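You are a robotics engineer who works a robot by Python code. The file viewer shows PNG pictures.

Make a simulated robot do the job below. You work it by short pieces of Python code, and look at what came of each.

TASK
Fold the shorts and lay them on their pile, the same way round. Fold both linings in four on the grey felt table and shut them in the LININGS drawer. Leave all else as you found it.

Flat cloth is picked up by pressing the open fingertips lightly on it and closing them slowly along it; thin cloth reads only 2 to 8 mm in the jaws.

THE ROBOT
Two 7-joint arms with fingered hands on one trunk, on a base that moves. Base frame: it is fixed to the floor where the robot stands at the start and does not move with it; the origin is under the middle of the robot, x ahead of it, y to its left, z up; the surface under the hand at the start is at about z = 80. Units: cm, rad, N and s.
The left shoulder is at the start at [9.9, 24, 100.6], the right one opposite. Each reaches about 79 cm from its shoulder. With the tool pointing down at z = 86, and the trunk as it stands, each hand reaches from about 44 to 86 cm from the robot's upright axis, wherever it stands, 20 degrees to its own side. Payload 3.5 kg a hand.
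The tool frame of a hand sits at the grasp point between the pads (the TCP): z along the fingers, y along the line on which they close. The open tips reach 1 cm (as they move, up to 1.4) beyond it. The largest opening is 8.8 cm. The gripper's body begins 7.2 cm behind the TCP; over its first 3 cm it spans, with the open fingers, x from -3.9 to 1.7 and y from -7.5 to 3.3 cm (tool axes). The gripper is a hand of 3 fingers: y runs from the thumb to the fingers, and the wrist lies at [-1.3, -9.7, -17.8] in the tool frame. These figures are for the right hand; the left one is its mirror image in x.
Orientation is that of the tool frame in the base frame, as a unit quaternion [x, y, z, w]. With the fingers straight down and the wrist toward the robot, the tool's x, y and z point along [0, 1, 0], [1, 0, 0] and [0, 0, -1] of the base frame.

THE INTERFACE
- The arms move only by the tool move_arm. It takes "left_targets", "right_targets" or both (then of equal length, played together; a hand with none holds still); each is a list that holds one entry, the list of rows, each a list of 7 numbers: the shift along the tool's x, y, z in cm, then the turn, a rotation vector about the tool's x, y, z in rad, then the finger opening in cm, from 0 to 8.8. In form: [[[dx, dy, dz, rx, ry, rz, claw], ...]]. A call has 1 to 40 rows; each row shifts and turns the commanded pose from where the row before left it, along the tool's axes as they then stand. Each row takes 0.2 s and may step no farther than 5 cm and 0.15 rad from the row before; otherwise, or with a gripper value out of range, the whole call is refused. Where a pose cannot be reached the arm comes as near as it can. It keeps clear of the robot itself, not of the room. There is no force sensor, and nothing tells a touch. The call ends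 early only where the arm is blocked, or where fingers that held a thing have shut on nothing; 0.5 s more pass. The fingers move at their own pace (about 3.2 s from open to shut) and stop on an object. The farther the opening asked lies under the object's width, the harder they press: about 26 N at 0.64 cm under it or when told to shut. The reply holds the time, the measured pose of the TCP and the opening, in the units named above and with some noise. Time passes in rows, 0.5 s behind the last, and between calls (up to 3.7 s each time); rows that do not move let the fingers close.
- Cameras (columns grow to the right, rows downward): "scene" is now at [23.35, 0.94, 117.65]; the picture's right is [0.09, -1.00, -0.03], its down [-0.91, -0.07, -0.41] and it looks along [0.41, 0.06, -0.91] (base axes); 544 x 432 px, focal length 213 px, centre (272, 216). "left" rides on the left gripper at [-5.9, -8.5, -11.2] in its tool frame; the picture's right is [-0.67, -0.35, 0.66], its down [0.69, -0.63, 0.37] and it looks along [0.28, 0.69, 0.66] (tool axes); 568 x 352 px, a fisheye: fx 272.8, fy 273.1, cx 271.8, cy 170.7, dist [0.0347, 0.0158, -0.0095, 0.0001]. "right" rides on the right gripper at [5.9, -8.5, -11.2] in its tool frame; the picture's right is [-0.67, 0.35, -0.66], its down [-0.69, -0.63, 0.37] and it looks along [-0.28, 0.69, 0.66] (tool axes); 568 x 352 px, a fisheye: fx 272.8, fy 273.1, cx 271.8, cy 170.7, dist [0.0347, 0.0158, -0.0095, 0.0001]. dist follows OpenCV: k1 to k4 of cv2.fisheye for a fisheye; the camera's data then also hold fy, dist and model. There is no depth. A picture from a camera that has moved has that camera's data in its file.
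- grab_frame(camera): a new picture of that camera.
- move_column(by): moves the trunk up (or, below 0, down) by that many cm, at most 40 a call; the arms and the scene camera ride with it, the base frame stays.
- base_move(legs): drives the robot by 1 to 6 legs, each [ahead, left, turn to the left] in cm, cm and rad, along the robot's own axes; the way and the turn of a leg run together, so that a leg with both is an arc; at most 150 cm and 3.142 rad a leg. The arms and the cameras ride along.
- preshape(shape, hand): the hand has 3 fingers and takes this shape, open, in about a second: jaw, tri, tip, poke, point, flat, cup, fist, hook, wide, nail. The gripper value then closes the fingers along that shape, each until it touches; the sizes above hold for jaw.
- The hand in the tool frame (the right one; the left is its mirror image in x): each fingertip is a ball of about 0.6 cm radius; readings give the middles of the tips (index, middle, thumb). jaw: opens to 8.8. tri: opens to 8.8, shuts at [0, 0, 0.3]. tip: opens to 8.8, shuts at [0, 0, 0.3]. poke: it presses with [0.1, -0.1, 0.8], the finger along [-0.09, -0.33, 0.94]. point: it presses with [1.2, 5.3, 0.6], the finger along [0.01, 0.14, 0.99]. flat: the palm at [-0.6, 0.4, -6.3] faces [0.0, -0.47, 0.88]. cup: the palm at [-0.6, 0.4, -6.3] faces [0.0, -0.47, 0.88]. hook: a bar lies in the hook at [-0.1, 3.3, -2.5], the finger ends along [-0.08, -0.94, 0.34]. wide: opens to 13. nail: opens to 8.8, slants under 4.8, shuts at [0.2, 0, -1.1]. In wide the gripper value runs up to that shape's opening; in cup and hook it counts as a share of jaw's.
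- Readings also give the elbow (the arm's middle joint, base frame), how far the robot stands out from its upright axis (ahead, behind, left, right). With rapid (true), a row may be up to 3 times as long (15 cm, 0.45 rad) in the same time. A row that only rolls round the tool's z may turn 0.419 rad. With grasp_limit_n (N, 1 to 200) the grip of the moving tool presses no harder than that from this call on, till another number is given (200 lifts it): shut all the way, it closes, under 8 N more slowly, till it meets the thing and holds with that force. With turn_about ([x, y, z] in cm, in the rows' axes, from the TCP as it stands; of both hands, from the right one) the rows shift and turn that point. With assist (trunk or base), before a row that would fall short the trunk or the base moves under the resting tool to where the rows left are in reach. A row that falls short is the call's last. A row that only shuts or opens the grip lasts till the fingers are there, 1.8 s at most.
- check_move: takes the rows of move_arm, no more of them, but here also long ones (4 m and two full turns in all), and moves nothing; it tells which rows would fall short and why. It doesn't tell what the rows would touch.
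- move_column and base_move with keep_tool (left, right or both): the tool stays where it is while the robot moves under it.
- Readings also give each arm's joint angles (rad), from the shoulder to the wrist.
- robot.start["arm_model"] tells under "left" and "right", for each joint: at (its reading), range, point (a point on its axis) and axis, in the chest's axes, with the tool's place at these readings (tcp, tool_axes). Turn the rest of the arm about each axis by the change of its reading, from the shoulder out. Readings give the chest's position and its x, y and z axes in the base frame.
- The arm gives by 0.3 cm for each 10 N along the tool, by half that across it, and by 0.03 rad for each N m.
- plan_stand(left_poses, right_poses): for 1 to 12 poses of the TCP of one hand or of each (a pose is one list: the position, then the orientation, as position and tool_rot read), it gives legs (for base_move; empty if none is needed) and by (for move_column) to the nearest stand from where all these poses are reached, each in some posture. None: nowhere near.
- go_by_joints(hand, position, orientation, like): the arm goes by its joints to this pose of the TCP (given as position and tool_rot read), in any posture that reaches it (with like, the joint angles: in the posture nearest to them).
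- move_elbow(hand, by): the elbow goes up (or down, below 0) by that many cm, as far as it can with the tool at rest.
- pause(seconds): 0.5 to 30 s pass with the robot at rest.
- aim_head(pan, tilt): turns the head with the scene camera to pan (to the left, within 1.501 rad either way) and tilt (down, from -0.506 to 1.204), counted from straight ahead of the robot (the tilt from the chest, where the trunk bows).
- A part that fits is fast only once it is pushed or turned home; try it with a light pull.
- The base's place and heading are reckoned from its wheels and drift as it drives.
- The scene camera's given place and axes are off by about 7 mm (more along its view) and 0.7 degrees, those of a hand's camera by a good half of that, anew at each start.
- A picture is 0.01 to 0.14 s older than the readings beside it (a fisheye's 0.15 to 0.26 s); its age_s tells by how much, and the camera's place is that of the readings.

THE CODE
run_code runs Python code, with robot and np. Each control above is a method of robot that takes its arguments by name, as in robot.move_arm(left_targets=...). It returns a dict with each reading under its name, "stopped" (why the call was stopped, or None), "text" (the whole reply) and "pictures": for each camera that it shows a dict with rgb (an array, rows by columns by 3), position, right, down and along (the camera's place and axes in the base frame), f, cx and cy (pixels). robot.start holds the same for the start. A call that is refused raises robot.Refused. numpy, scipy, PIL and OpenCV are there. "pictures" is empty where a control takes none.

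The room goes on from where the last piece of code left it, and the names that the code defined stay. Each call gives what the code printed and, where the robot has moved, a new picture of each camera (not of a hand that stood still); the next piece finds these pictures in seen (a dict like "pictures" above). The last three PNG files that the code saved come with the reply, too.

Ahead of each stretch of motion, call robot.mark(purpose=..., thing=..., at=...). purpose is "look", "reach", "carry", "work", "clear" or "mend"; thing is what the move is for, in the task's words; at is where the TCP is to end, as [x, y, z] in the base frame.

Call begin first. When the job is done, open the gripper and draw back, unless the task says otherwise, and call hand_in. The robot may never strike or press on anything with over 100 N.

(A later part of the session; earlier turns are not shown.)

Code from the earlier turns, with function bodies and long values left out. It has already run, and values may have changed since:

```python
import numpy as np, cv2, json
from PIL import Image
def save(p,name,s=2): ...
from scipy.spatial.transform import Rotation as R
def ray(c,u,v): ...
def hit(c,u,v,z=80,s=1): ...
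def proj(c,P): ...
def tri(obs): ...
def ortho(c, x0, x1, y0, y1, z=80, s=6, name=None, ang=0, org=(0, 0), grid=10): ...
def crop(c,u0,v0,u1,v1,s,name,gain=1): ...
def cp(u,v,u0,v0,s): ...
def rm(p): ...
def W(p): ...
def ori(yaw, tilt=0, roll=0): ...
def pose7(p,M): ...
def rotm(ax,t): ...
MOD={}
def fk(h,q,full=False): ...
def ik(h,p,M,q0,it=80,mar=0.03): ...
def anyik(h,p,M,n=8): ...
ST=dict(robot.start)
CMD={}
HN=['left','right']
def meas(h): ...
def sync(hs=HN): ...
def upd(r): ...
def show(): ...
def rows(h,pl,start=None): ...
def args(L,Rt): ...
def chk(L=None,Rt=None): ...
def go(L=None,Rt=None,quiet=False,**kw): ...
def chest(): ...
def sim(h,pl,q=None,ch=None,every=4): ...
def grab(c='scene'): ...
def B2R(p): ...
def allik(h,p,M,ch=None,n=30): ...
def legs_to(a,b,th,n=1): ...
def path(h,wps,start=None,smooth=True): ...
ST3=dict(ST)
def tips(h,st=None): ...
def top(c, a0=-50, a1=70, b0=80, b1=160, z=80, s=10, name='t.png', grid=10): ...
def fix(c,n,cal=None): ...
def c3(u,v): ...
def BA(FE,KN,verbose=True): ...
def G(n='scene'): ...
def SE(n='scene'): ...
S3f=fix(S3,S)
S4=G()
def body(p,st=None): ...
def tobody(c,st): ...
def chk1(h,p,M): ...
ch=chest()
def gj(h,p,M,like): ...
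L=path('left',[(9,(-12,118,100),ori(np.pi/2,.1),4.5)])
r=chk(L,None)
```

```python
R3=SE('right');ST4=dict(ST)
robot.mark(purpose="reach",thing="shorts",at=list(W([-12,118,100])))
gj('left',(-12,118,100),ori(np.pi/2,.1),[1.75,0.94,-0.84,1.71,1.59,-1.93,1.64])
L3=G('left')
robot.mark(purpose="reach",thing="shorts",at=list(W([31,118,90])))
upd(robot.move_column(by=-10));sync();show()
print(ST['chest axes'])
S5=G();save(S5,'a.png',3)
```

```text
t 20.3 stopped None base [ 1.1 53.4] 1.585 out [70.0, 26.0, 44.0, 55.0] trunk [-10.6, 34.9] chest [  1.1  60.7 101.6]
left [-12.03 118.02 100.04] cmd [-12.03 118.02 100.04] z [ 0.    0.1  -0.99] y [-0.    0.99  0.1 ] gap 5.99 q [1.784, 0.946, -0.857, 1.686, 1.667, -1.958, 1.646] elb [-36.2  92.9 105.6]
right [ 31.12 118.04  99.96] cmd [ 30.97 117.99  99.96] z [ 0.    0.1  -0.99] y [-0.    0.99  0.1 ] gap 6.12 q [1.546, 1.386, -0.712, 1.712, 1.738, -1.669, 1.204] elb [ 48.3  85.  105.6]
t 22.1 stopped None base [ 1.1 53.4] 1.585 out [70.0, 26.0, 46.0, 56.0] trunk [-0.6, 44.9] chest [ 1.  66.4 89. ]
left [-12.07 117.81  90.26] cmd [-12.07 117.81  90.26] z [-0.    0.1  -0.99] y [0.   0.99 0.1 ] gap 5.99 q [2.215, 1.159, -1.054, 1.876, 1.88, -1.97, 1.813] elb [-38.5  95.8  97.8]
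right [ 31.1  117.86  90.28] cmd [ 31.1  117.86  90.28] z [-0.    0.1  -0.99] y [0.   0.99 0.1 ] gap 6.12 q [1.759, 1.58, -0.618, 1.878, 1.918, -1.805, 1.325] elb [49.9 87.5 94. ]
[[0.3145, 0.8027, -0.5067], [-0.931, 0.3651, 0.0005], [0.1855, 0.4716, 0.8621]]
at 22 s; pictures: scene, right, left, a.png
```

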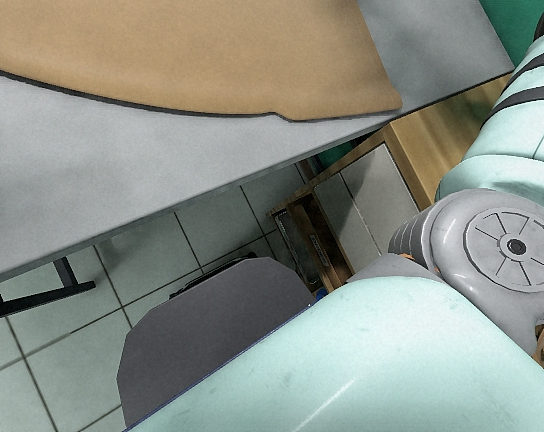

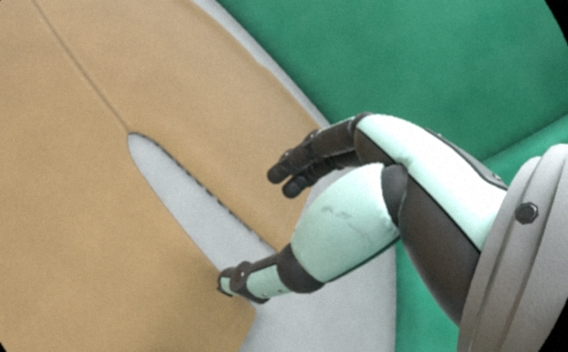

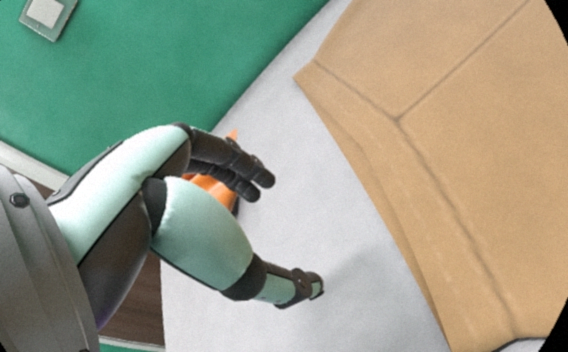

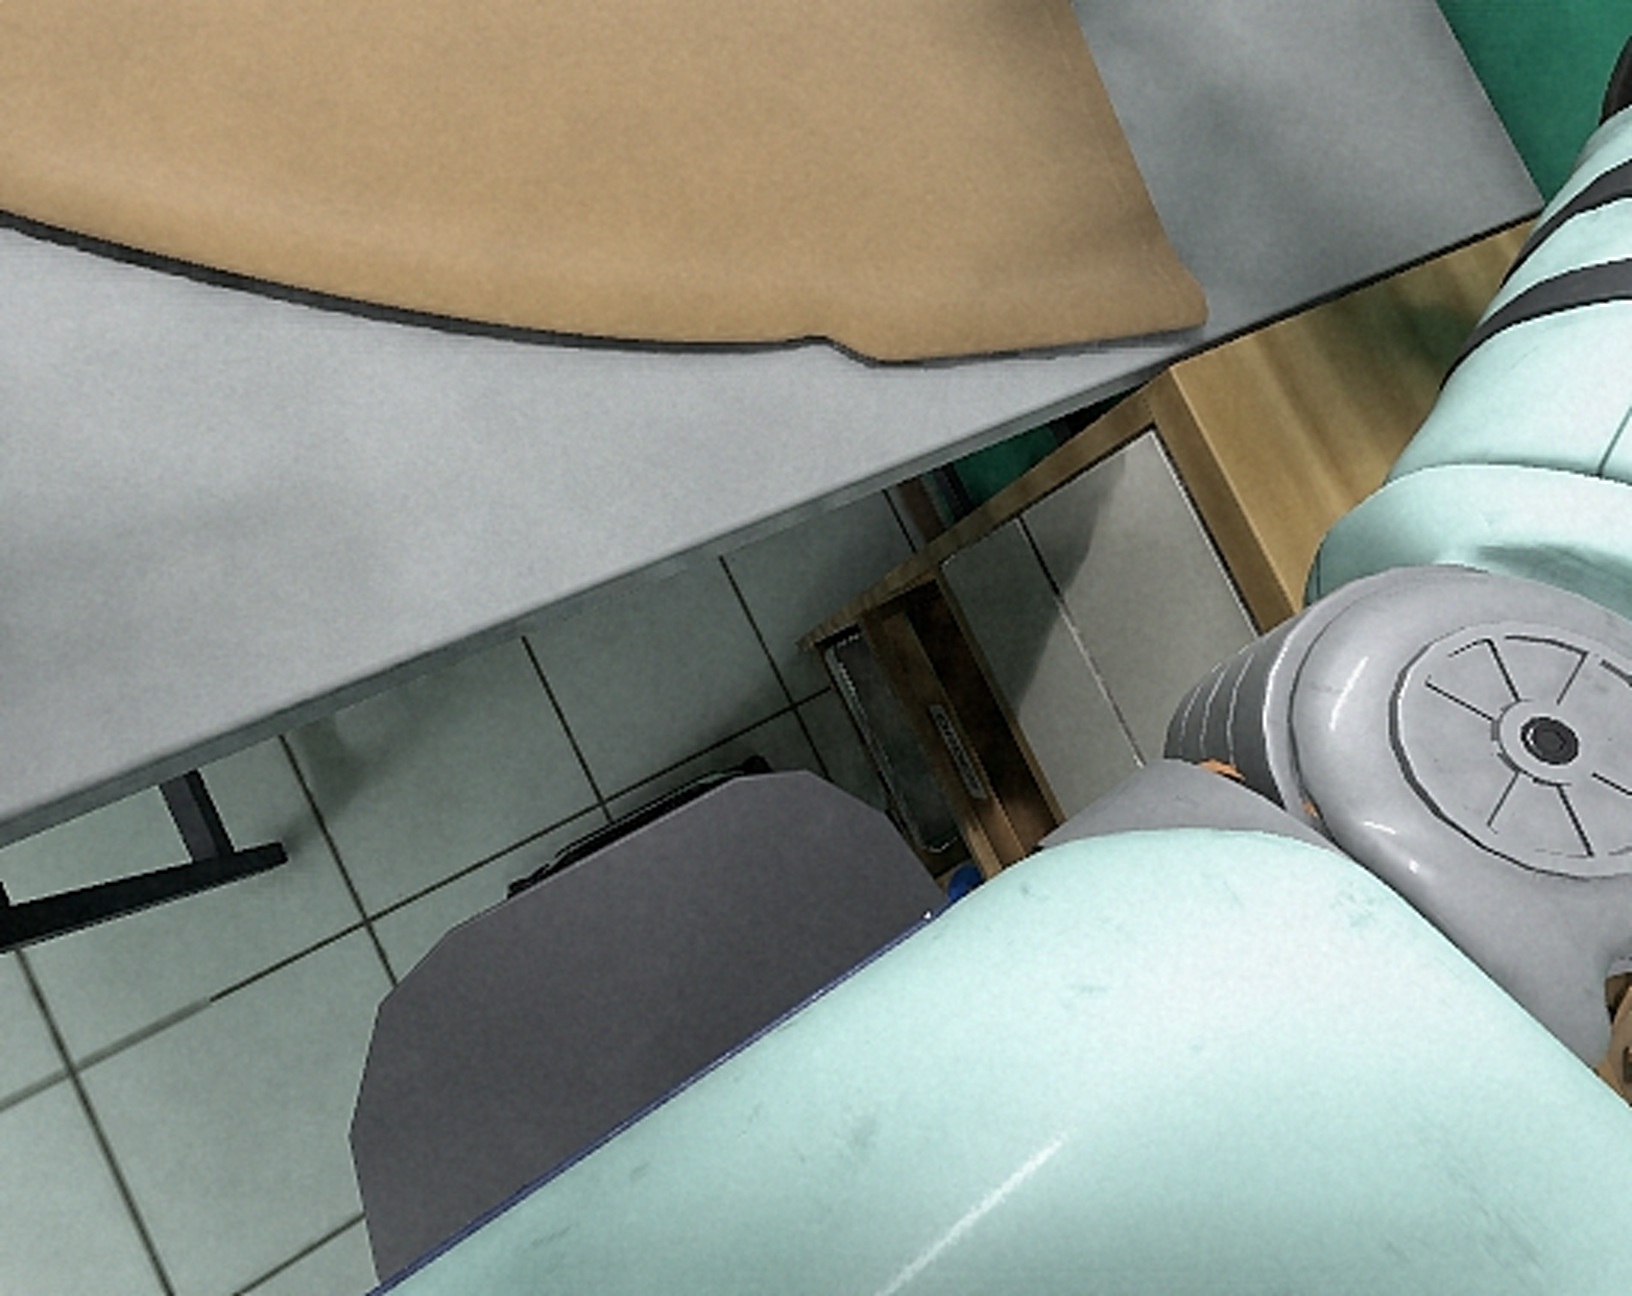

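```python
b=tobody(S5,ST);print(b['position'])
for z in [58,61,64,67,70,73]:
    print(z,[np.round(hit(b,u,v,z,3)[:2],1).tolist() for u,v in [(380,1005),(807,770),(350,1135),(882,812),(450,932),(742,778)]])
for z in [10,20,30]: print(z,[np.round(hit(b,u,v,z,3)[:2],1).tolist() for u,v in [(510,883),(760,757)]])
C,A=chest()
for h in HN:
    pts=fk(h,ST[h+'_joint angles'],True)[2]@A.T+C;print(np.round(pts,1).tolist())
# shoulder radius from silhouette (S4): distance of rays from joint-1 axis
def chest_of(st): return np.array(st['chest position']),R.from_matrix(np.array(st['chest axes']).T).as_matrix()
Cc,Ac=chest_of(ST3);p0=Ac@MOD['right']['pt'][0]+Cc;ax=Ac@MOD['right']['ax'][0]
for uv in [(1300,592),(1400,595),(1500,598)]:
    d=ray(S4,*c3(*uv));n=np.cross(d,ax);n/=np.linalg.norm(n);print('r',(S4['position']-p0)@n)
R4=SE('right');L4=SE('left')
```

```text
[ 29.66869646  -4.28842852 102.61202413]
58 [[23.6, 15.0], [23.7, -13.4], [18.1, 18.7], [18.5, -17.0], [25.4, 10.3], [25.4, -9.1]]
61 [[24.0, 13.7], [24.1, -12.8], [18.9, 17.2], [19.2, -16.1], [25.7, 9.3], [25.6, -8.8]]
64 [[24.4, 12.4], [24.5, -12.2], [19.7, 15.6], [20.0, -15.3], [26.0, 8.4], [25.9, -8.5]]
67 [[24.8, 11.1], [24.9, -11.6], [20.4, 14.1], [20.7, -14.4], [26.3, 7.4], [26.2, -8.1]]
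70 [[25.2, 9.8], [25.3, -11.0], [21.2, 12.6], [21.5, -13.6], [26.6, 6.4], [26.5, -7.8]]
73 [[25.7, 8.5], [25.7, -10.4], [22.0, 11.0], [22.3, -12.7], [26.9, 5.4], [26.8, -7.5]]
10 [[22.8, 17.8], [22.2, -17.9]]
20 [[23.5, 15.4], [23.0, -16.4]]
30 [[24.3, 13.0], [23.8, -15.0]]
[[-16.2, 69.3, 87.2], [-22.0, 72.1, 89.1], [-27.6, 78.9, 91.4], [-38.4, 96.0, 97.9], [-31.0, 100.9, 101.6], [-13.1, 105.9, 107.4], [-13.1, 109.6, 103.4]]
[[18.4, 69.8, 87.2], [24.4, 72.7, 88.1], [32.5, 76.5, 89.4], [50.1, 87.6, 94.0], [45.9, 94.7, 98.8], [32.6, 106.0, 107.4], [32.6, 109.8, 103.4]]
r -8.01561939207701
r -6.136052861023947
r -4.334118747013818
at 22 s; pictures: none, as the robot has not moved
```

```python
ims=[top(c,15,55,130,162,z=80.8,s=18,name=None,grid=5) for c in (S3f,R3,R4)]
Image.fromarray(np.hstack(ims[:2])).save('a.png')
ims=[top(c,-20,15,130,162,z=80.8,s=18,name=None,grid=5) for c in (L3,L4)]
Image.fromarray(np.hstack(ims)).save('b.png')
for p in [(37,138,81),(37,139,81),(37,140,81),(37,141,81),(34,140,81),(34,141,81)]:
    print(p,chk1('right',p,ori(np.pi/2-.15,0)).split('\n')[0][:160])
for p in [(-4,134,81),(-4,136,81),(-4,138,81)]:
    print(p,chk1('left',p,ori(np.pi/2,0)).split('\n')[0][:160])
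```

```text
(37, 138, 81) every row is in reach
(37, 139, 81) every row is in reach
(37, 140, 81) right hand would fall short: row 1 (row 1: the arm is stretched; short by 1.0 cm and 0.0 rad; no clear posture reaches the last pose from here; it does with the
(37, 141, 81) right hand would fall short: row 1 (row 1: the arm is stretched; short by 2.0 cm and 0.017 rad; no clear posture reaches the last pose from here; it does with t
(34, 140, 81) right hand would fall short: row 1 (row 1: the arm is stretched; short by 0.5 cm and 0.0 rad; no clear posture reaches the last pose from here; it does with the
(34, 141, 81) right hand would fall short: row 1 (row 1: the arm is stretched; short by 1.4 cm and 0.017 rad; no clear posture reaches the last pose from here; it does with t
(-4, 134, 81) every row is in reach
(-4, 136, 81) every row is in reach
(-4, 138, 81) left hand would fall short: row 1 (row 1: the arm is stretched; short by 0.8 cm and 0.0 rad; no clear posture reaches the last pose from here; it does with the
at 22 s; pictures: scene, a.png, b.png
```

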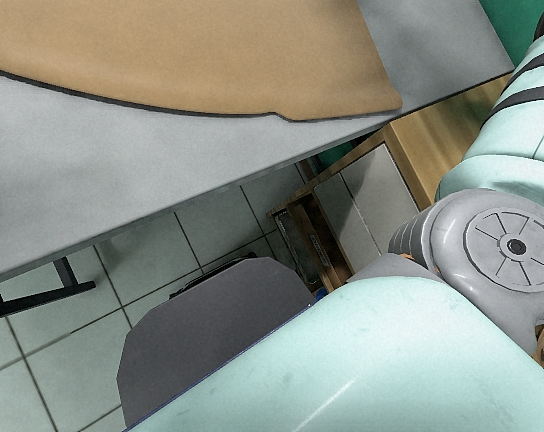

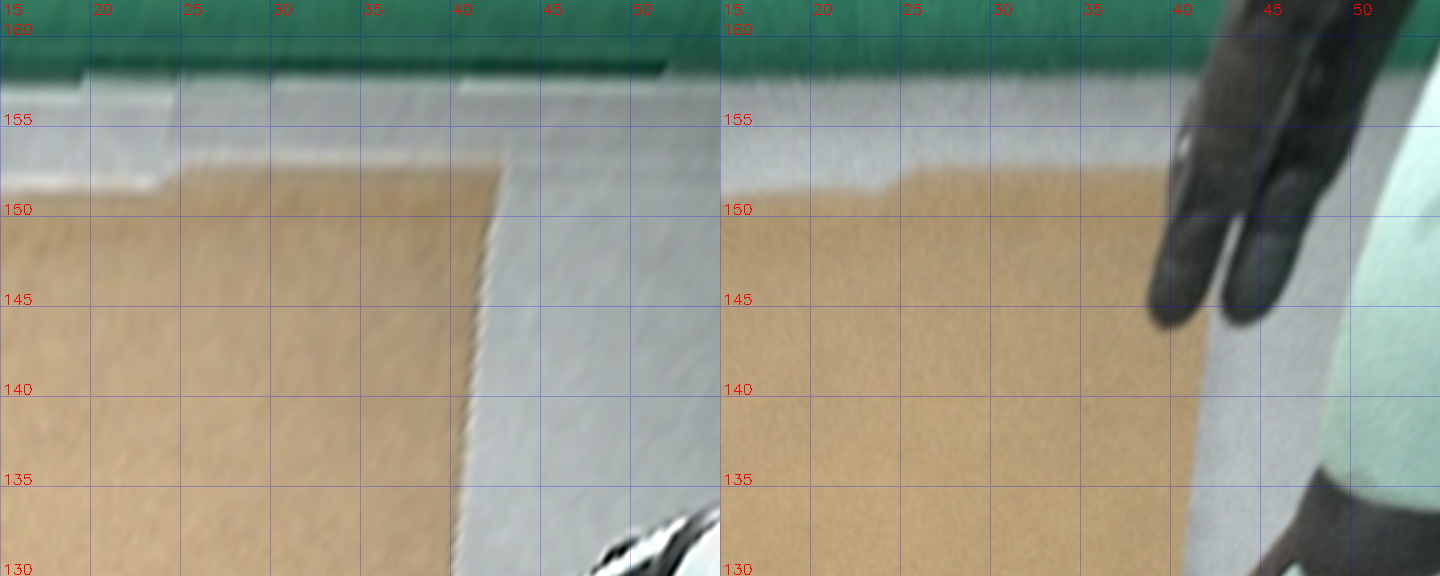

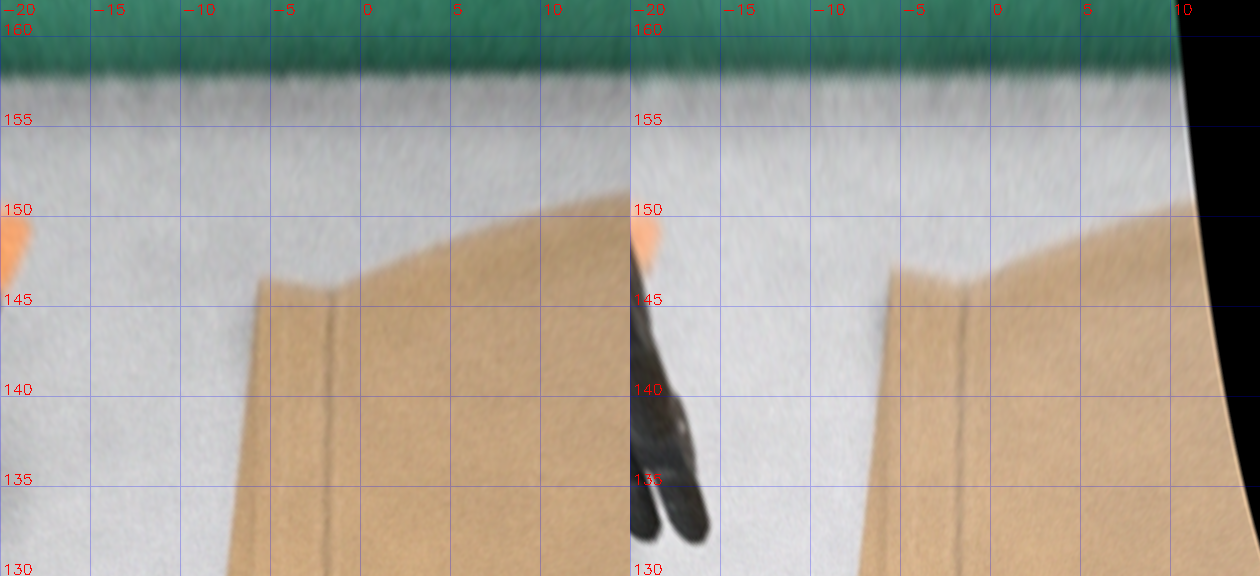

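```python
robot.mark(purpose="reach",thing="shorts",at=list(W([26,132,90])))
lg=legs_to(2,65,1.67);print(lg)
upd(robot.base_move(legs=lg));sync();show()
upd(robot.aim_head(pan=-0.3,tilt=0.05))
S6=G();save(S6,'a.png',3)
```

```text
[[11.5113289648772, -1.5350108474231992, 0.08499999999999996]]
t 24.0 stopped None base [ 2.3 65.3] 1.664 out [70.0, 26.0, 46.0, 56.0] trunk [-0.5, 44.9] chest [ 0.9 77.9 89. ]
left [-16.5  128.08  90.08] cmd [-16.5  128.08  90.08] z [-0.01  0.1  -0.99] y [-0.08  0.99  0.1 ] gap 5.99 q [2.21, 1.155, -1.054, 1.873, 1.878, -1.969, 1.81] elb [-41.  103.9  97.7]
right [ 26.48 131.77  90.06] cmd [ 26.48 131.77  90.06] z [-0.01  0.1  -1.  ] y [-0.08  0.99  0.1 ] gap 6.12 q [1.754, 1.576, -0.62, 1.878, 1.915, -1.803, 1.323] elb [ 47.7 103.   94. ]
at 26 s; pictures: scene, right, left, a.png
```

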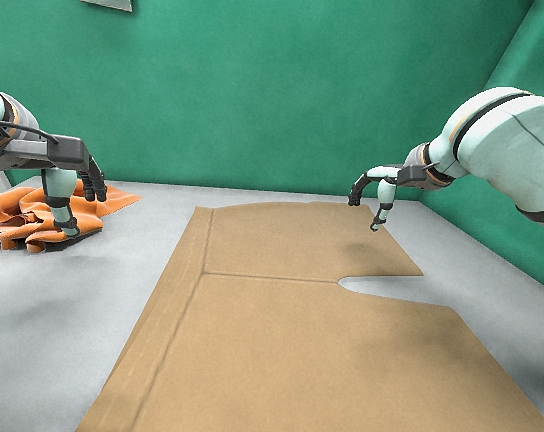

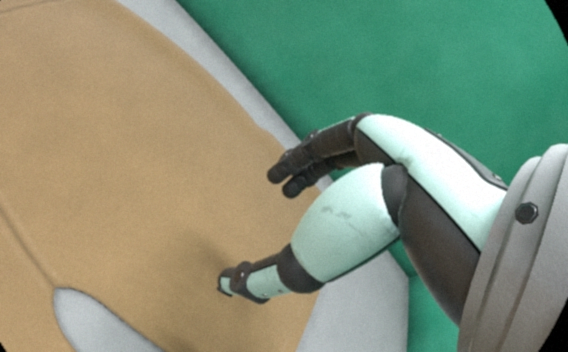

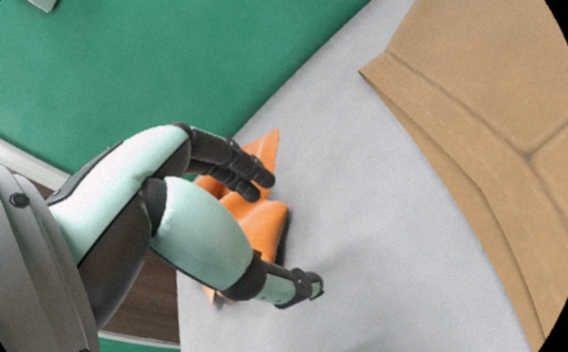

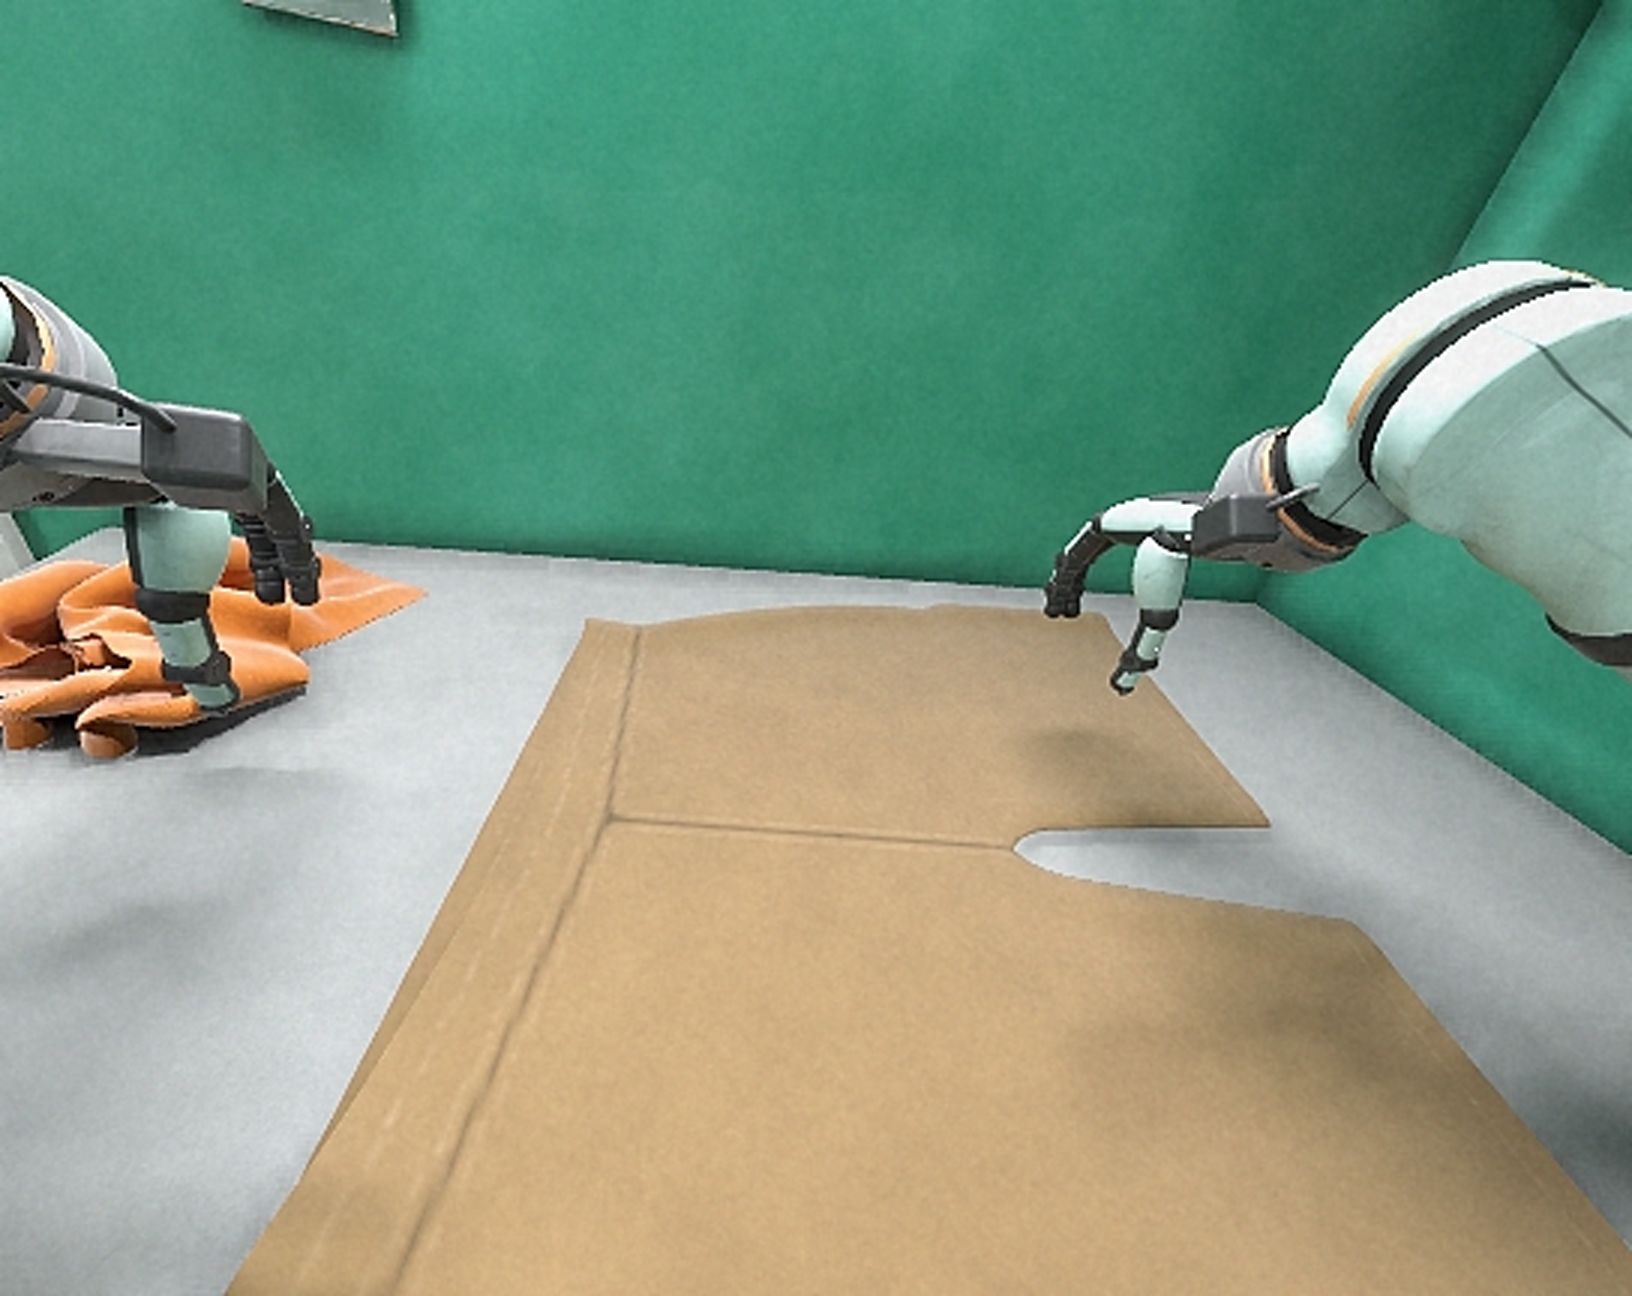

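```python
R5=SE('right');L5=SE('left')
Mg=ori(np.pi/2-0.08,0)
L=path('left',[(8,(-3.2,144.3,84),Mg,4.5)])
Rt=path('right',[(8,(38.5,151,84),Mg,4.5)])
r=chk(L+[(np.array([-3.2,144.3,80.8]),Mg,4.5)],Rt+[(np.array([38.5,151,80.8]),Mg,4.5)])
if 'every row' in r['text']:
    robot.mark(purpose="reach",thing="shorts",at=list(W([38.5,151,80.9])))
    go(L,Rt)
    print(ST['left_fingertips'],ST['right_fingertips'])
    R6=G('right');L6=G('left');S7=G()
    a=np.hstack([top(R6,28,48,140,160,z=80.8,s=30,name=None,grid=2),top(L6,-13,7,135,155,z=81,s=30,name=None,grid=2)]);Image.fromarray(a).save('a.png')
```

```text
left_targets 9 maxstep 3.66 0.024
right_targets 9 maxstep 3.93 0.024
every row is in reach
left fingertips at the last pose, as now bent (base frame): [[53.6, 137.9, 80.5], [52.4, 138.5, 80.5], [49.9, 131.6, 80.6]]
right fingertips at the last pose, as now bent (base frame): [[93.7, 128.7, 80.5], [95.0, 128.2, 80.5], [90.9, 122.1, 80.5]]
t 28.2 stopped None base [ 2.3 65.3] 1.664 out [88.0, 26.0, 30.0, 49.0] trunk [-0.5, 44.9] chest [ 0.9 78.  89. ]
left [ -3.13 144.45  83.95] cmd [ -3.2 144.3  84. ] z [-0.  0. -1.] y [0.08 1.   0.  ] gap 4.52 q [2.239, 0.408, -1.03, 0.71, 1.538, -1.583, 1.068] elb [-20.5 111.2  94.2]
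right [ 38.63 151.42  84.01] cmd [ 38.5 151.   84. ] z [-0. -0. -1.] y [ 0.08  1.   -0.  ] gap 4.43 q [2.073, 0.986, -0.689, 0.365, 1.454, -1.497, 0.394] elb [ 33.5 114.   94.4]
[[-0.59, 2.97, 0.38], [0.89, 2.77, 0.32], [0.03, -2.9, 0.38]] [[0.44, 2.8, 0.32], [-0.97, 2.88, 0.33], [-0.02, -2.94, 0.27]]
at 28 s; pictures: scene, right, left, a.png
```

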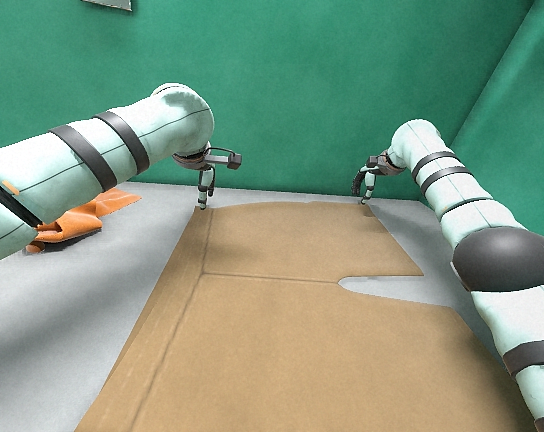

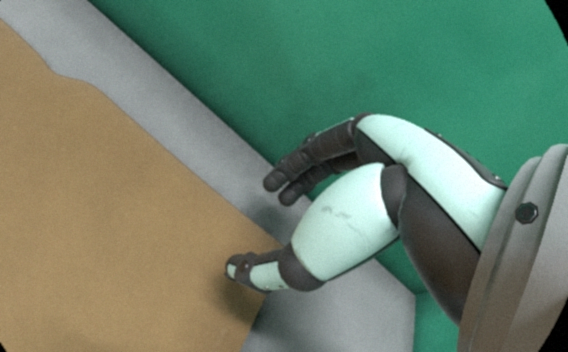

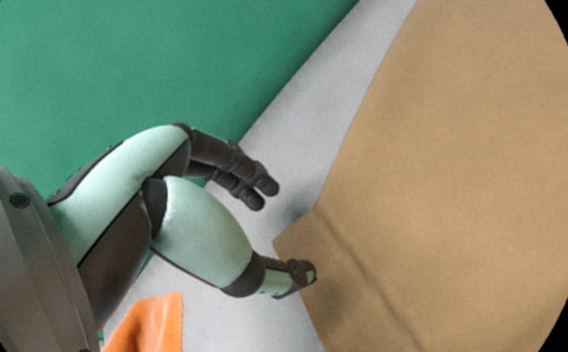

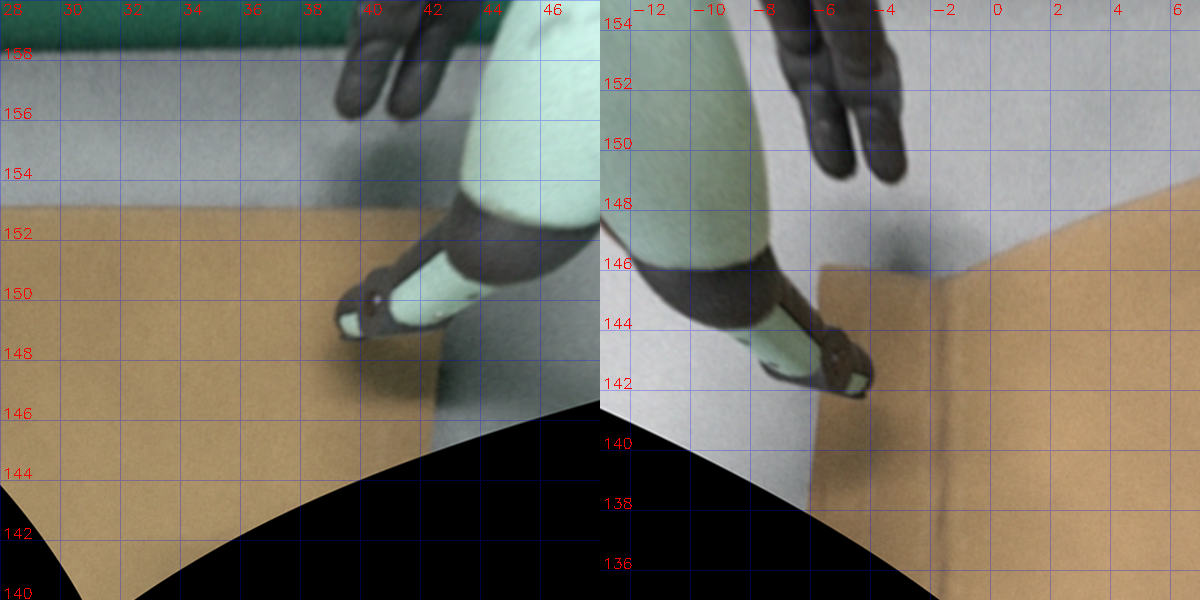

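```python
L=path('left',[(5,(-3.0,144.6,80.9),Mg,4.5)])
Rt=path('right',[(5,(39,151.5,80.9),Mg,4.5)])
r=chk(L,Rt)
if 'every row' in r['text']:
    go(L,Rt)
    print(ST['left_fingertips'],ST['right_fingertips'])
def hands(name='a.png',s=3):
    a=[]
    for h in HN:
        c=grab(h);im=np.asarray(c['rgb'])[100:340,150:420]
        a.append(cv2.resize(im,None,fx=s,fy=s,interpolation=cv2.INTER_CUBIC))
    Image.fromarray(np.hstack(a)).save(name)
hands()
```

```text
left_targets 5 maxstep 0.83 0.0
right_targets 5 maxstep 0.85 0.0
every row is in reach
left fingertips at the last pose, as now bent (base frame): [[53.6, 137.5, 80.5], [52.3, 138.0, 80.6], [50.6, 132.5, 80.6]]
right fingertips at the last pose, as now bent (base frame): [[94.0, 128.4, 80.6], [95.3, 127.8, 80.6], [91.9, 123.1, 80.6]]
t 29.6 stopped None base [ 2.3 65.3] 1.664 out [88.0, 26.0, 30.0, 50.0] trunk [-0.5, 44.9] chest [ 0.9 77.9 89. ]
left [ -3.   144.59  81.07] cmd [ -3.  144.6  80.9] z [-0.  0. -1.] y [0.08 1.   0.  ] gap 4.5 q [2.183, 0.407, -1.042, 0.742, 1.496, -1.536, 1.079] elb [-20.9 111.5  92.5]
right [ 39.06 151.72  81.12] cmd [ 39.  151.5  80.9] z [-0. -0. -1.] y [ 0.08  1.   -0.  ] gap 4.41 q [2.005, 0.984, -0.677, 0.379, 1.447, -1.436, 0.372] elb [ 33.9 114.   92.7]
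[[-0.59, 2.97, 0.38], [0.89, 2.77, 0.32], [0.0, -2.9, 0.2]] [[0.44, 2.8, 0.32], [-0.97, 2.88, 0.33], [-0.02, -2.94, 0.27]]
at 30 s; pictures: scene, right, left, a.png
```

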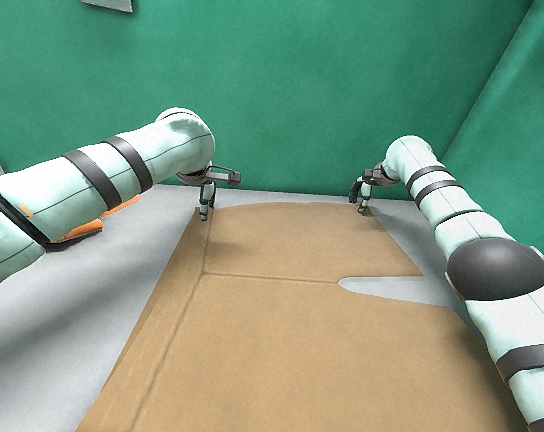

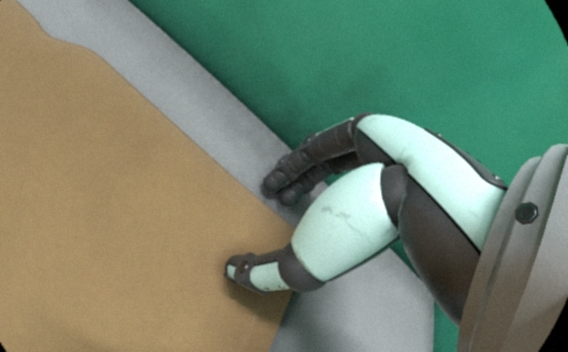

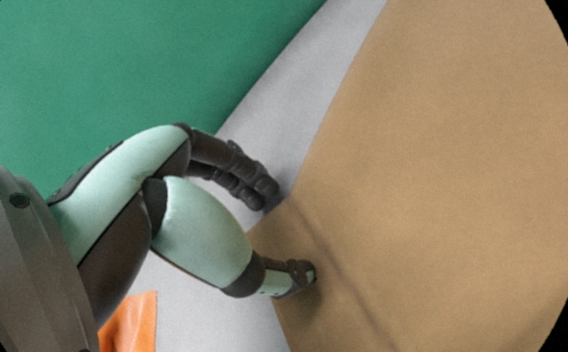

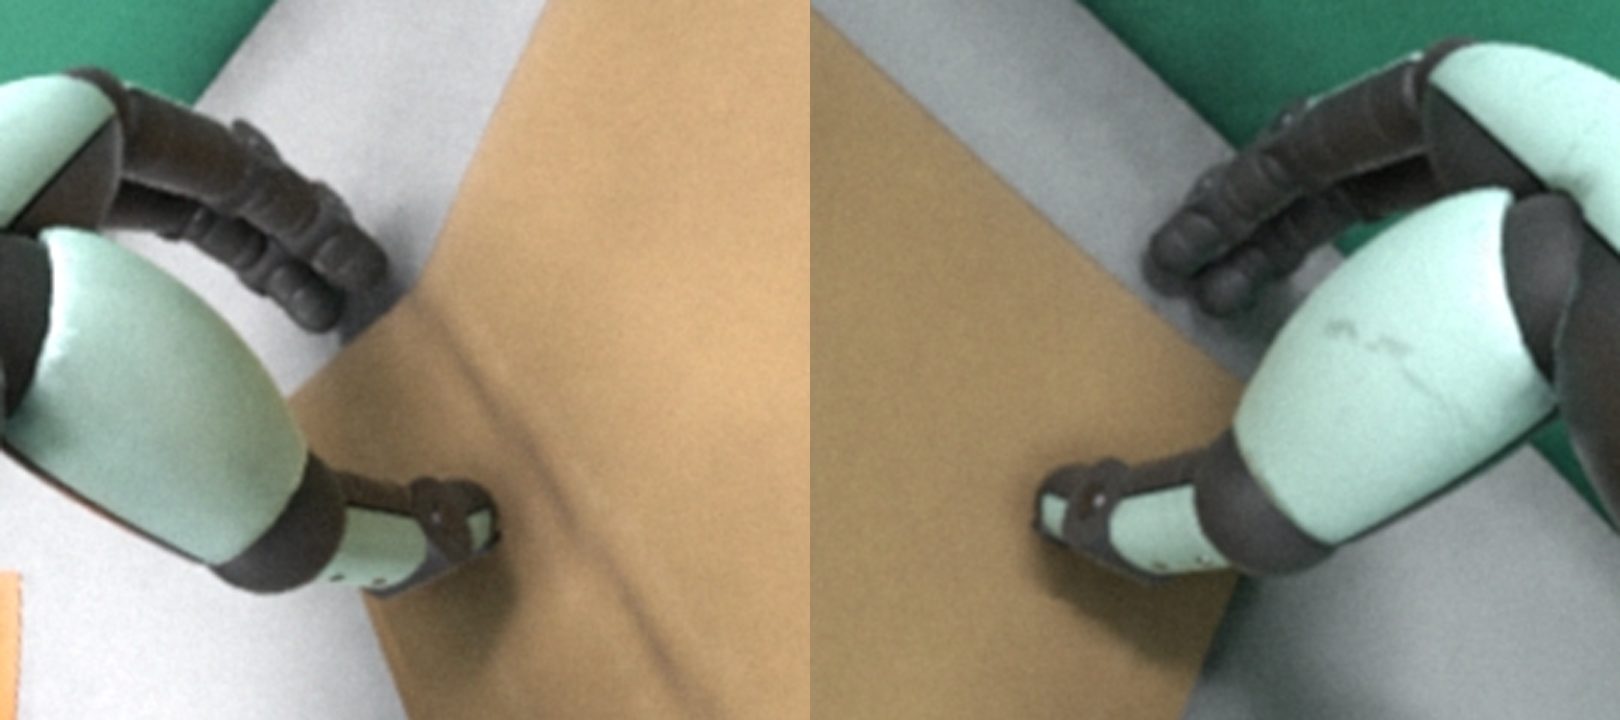

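```python
L=path('left',[(12,(-3.0,144.6,80.8),Mg,0),(3,None,None,0)],smooth=False)
Rt=path('right',[(12,(39,151.5,80.8),Mg,0),(3,None,None,0)],smooth=False)
go(L,Rt);print(ST['left_fingertips'],ST['right_fingertips'])
hands('a.png')
```

```text
t 35.3 stopped None base [ 2.3 65.3] 1.664 out [86.0, 26.0, 30.0, 50.0] trunk [-0.5, 44.9] chest [ 0.9 77.9 89. ]
left [ -2.91 144.62  80.96] cmd [ -3.  144.6  80.8] z [-0.  0. -1.] y [0.08 1.   0.  ] gap 0.47 q [2.185, 0.403, -1.042, 0.735, 1.496, -1.534, 1.075] elb [-20.8 111.4  92.5]
right [ 39.13 151.76  81.  ] cmd [ 39.  151.5  80.8] z [-0.  0. -1.] y [0.08 1.   0.  ] gap 0.36 q [2.005, 0.984, -0.677, 0.375, 1.445, -1.431, 0.368] elb [ 33.8 114.1  92.6]
[[-0.37, 0.76, 0.25], [1.03, 0.74, 0.2], [0.03, -0.52, 0.2]] [[0.5, 0.61, 0.26], [-0.93, 0.53, 0.16], [0.12, -0.53, 0.11]]
at 35 s; pictures: scene, right, left, a.png
```

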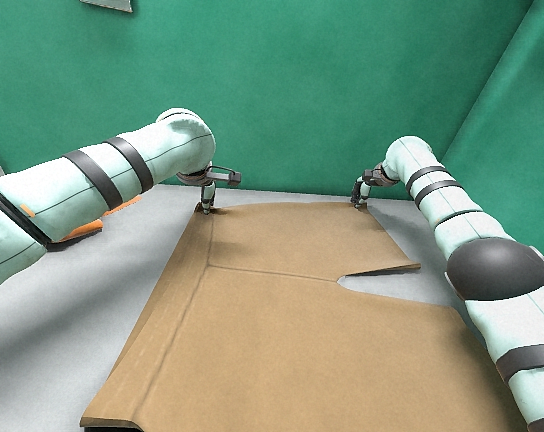

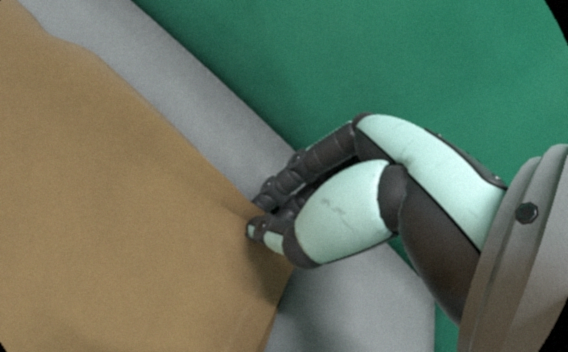

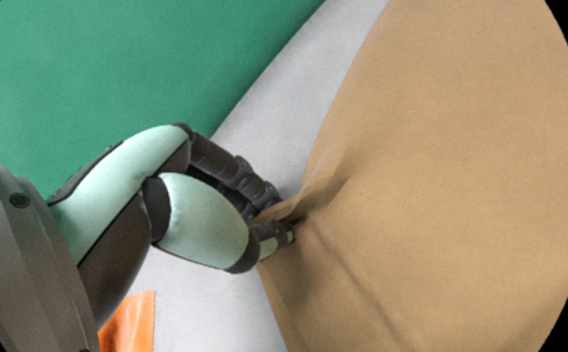

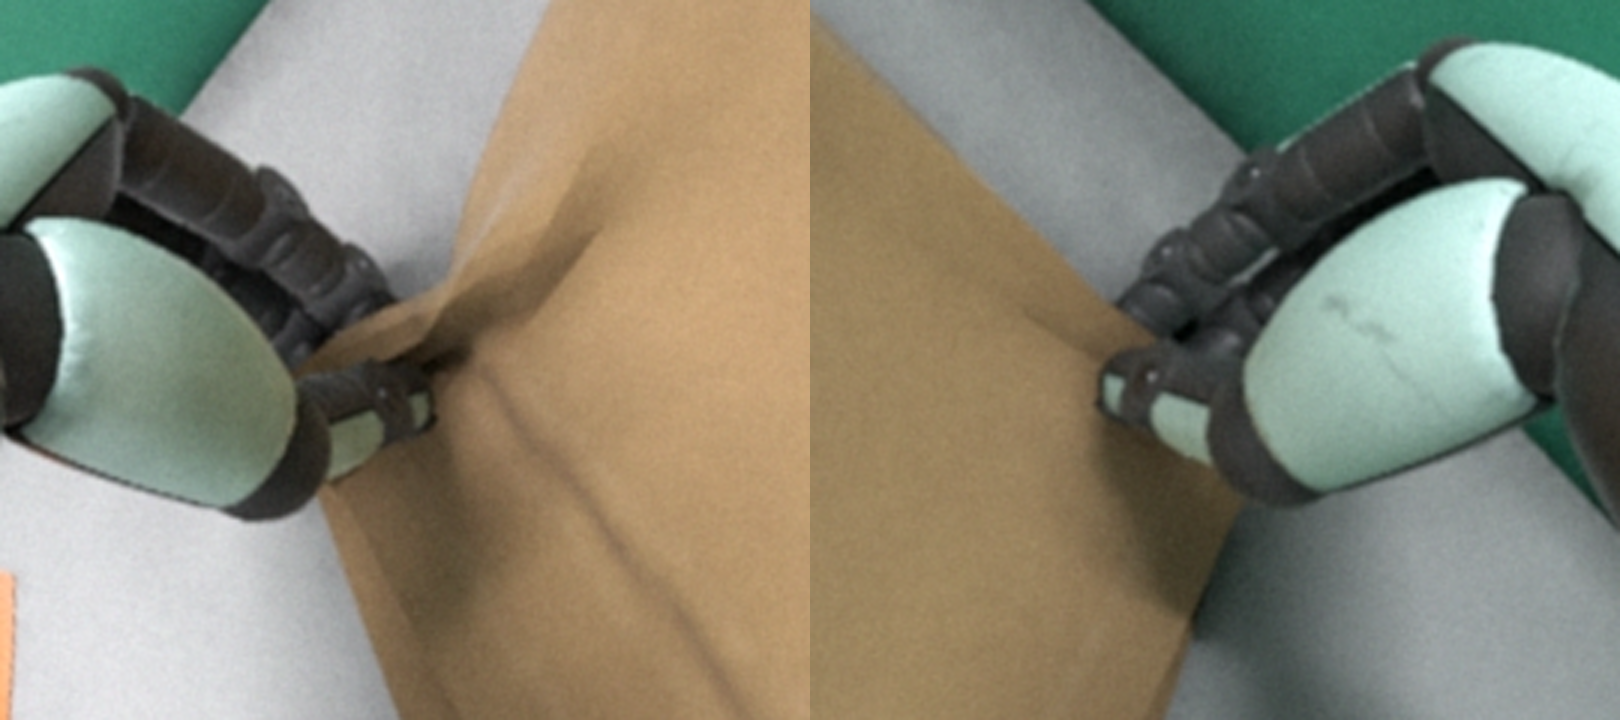

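```python
robot.mark(purpose="work",thing="shorts",at=list(W([32,92,82])))
M1=ori(np.pi/2-.1,0.1);M2=ori(np.pi/2-.1,0.25)
L=path('left',[(5,(-3.3,142,85.5),M1,0),(7,(-4.0,135,92),M2,0)])
Rt=path('right',[(5,(38.6,147.5,87.5),M1,0),(7,(37.3,136,99),M2,0)])
r=chk(L,Rt)
if 'every row' in r['text']:
    go(L,Rt)
    save(grab(),'a.png',2)
```

```text
left_targets 12 maxstep 1.72 0.021
right_targets 12 maxstep 2.93 0.021
every row is in reach
left fingertips at the last pose, as now bent (base frame): [[48.1, 127.1, 91.8], [46.8, 127.7, 91.9], [47.1, 126.2, 91.7]]
right fingertips at the last pose, as now bent (base frame): [[85.6, 112.7, 98.8], [86.8, 112.0, 98.9], [85.5, 111.6, 98.7]]
t 38.8 stopped None base [ 2.3 65.3] 1.664 out [74.0, 26.0, 35.0, 56.0] trunk [-0.5, 44.9] chest [ 0.9 78.  89. ]
left [ -4.05 134.96  91.92] cmd [ -4. 135.  92.] z [ 0.03  0.25 -0.97] y [0.09 0.96 0.25] gap 0.46 q [2.243, 0.775, -1.038, 1.546, 1.555, -1.785, 1.592] elb [-31.1 109.5  96.7]
right [ 37.24 136.    98.99] cmd [ 37.3 136.   99. ] z [ 0.02  0.25 -0.97] y [0.09 0.96 0.25] gap 0.34 q [1.868, 1.602, -0.562, 1.545, 1.817, -1.834, 1.124] elb [ 47.8 102.3  95.6]
at 39 s; pictures: scene, right, left, a.png
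```

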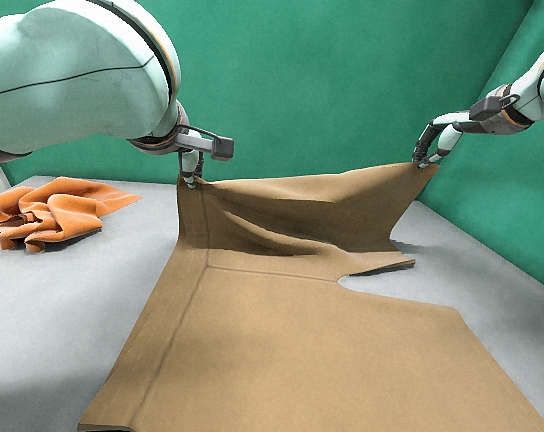

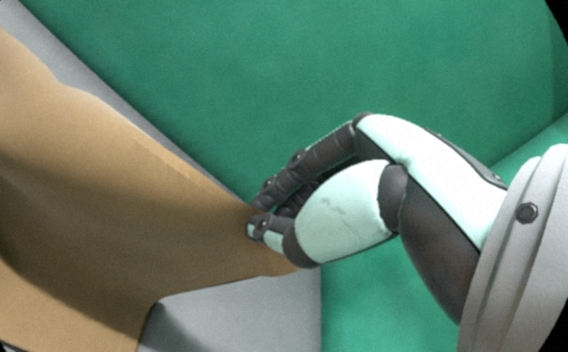

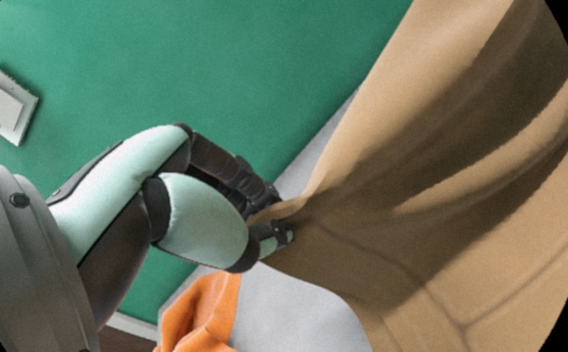

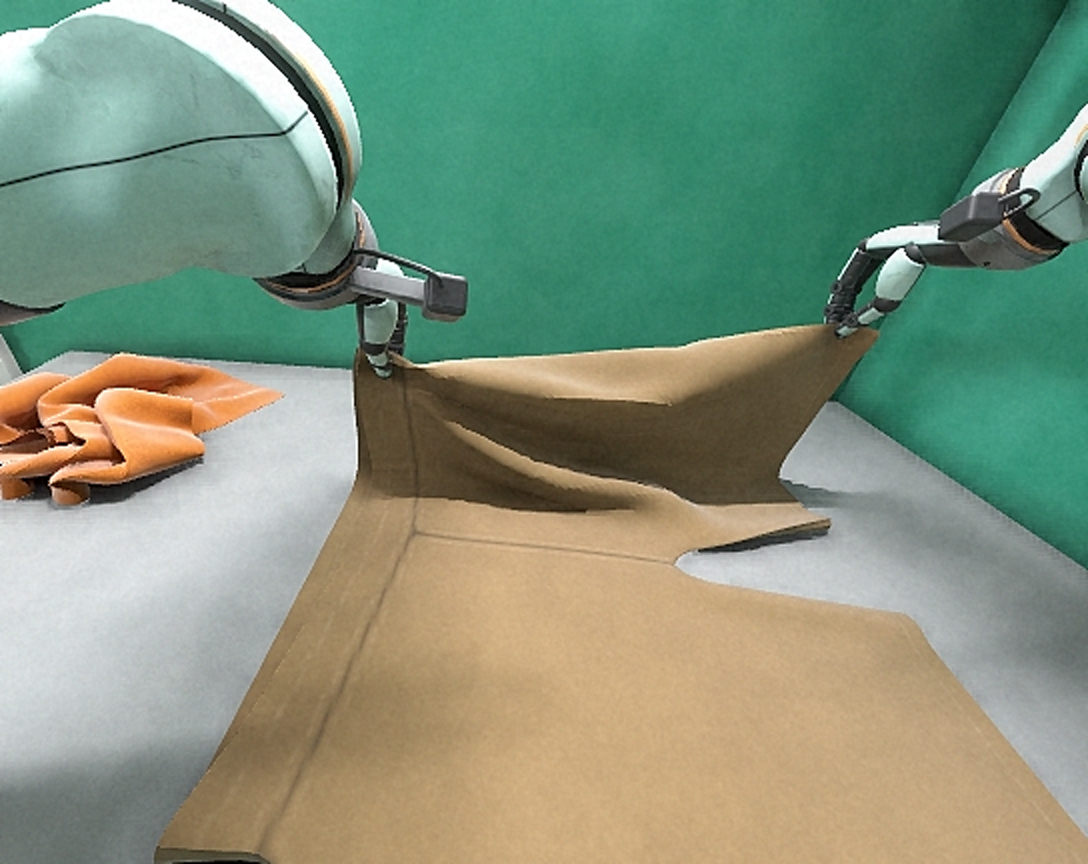

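```python
upd(robot.move_column(by=8,keep_tool='left'));sync();show()
if not ST['stopped'] and CMD['right'][0][2]<108.5:
    lg=legs_to(-7.2,43.7,1.564);print(lg)
    upd(robot.base_move(legs=lg));sync();show()
    upd(robot.aim_head(pan=-0.35,tilt=0.35))
    S8=G();save(S8,'a.png',2)
```

```text
t 41.2 stopped None base [ 2.3 65.3] 1.664 out [74.0, 26.0, 35.0, 55.0] trunk [-8.5, 36.9] chest [ 1.4 73.4 99.1]
left [ -4.   135.04  91.78] cmd [ -4.   135.04  91.78] z [ 0.03  0.25 -0.97] y [0.09 0.96 0.25] gap 0.46 q [1.911, 0.691, -1.145, 1.482, 1.29, -1.494, 1.518] elb [-30.8 105.8 102.3]
right [ 37.22 136.19 106.74] cmd [ 37.22 136.19 106.74] z [ 0.02  0.25 -0.97] y [0.1  0.96 0.25] gap 0.34 q [1.648, 1.428, -0.548, 1.431, 1.662, -1.74, 1.052] elb [ 46.5 100.7 104.7]
[[-21.227980559422804, 10.42666202060569, -0.09999999999999987]]
t 43.4 stopped None base [-7.3 44.1] 1.573 out [74.0, 26.0, 35.0, 55.0] trunk [-8.5, 36.9] chest [-7.1 51.9 99.1]
left [ -6.59 113.8   92.02] cmd [ -6.59 113.8   92.02] z [ 0.05  0.25 -0.97] y [0.18 0.95 0.25] gap 0.46 q [1.911, 0.691, -1.143, 1.484, 1.29, -1.496, 1.52] elb [-36.   87.5 102.4]
right [ 34.49 110.93 107.06] cmd [ 34.49 110.93 107.06] z [ 0.04  0.25 -0.97] y [0.19 0.95 0.25] gap 0.34 q [1.649, 1.429, -0.548, 1.435, 1.663, -1.744, 1.056] elb [ 40.5  74.9 104.8]
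at 45 s; pictures: scene, right, left, a.png
```

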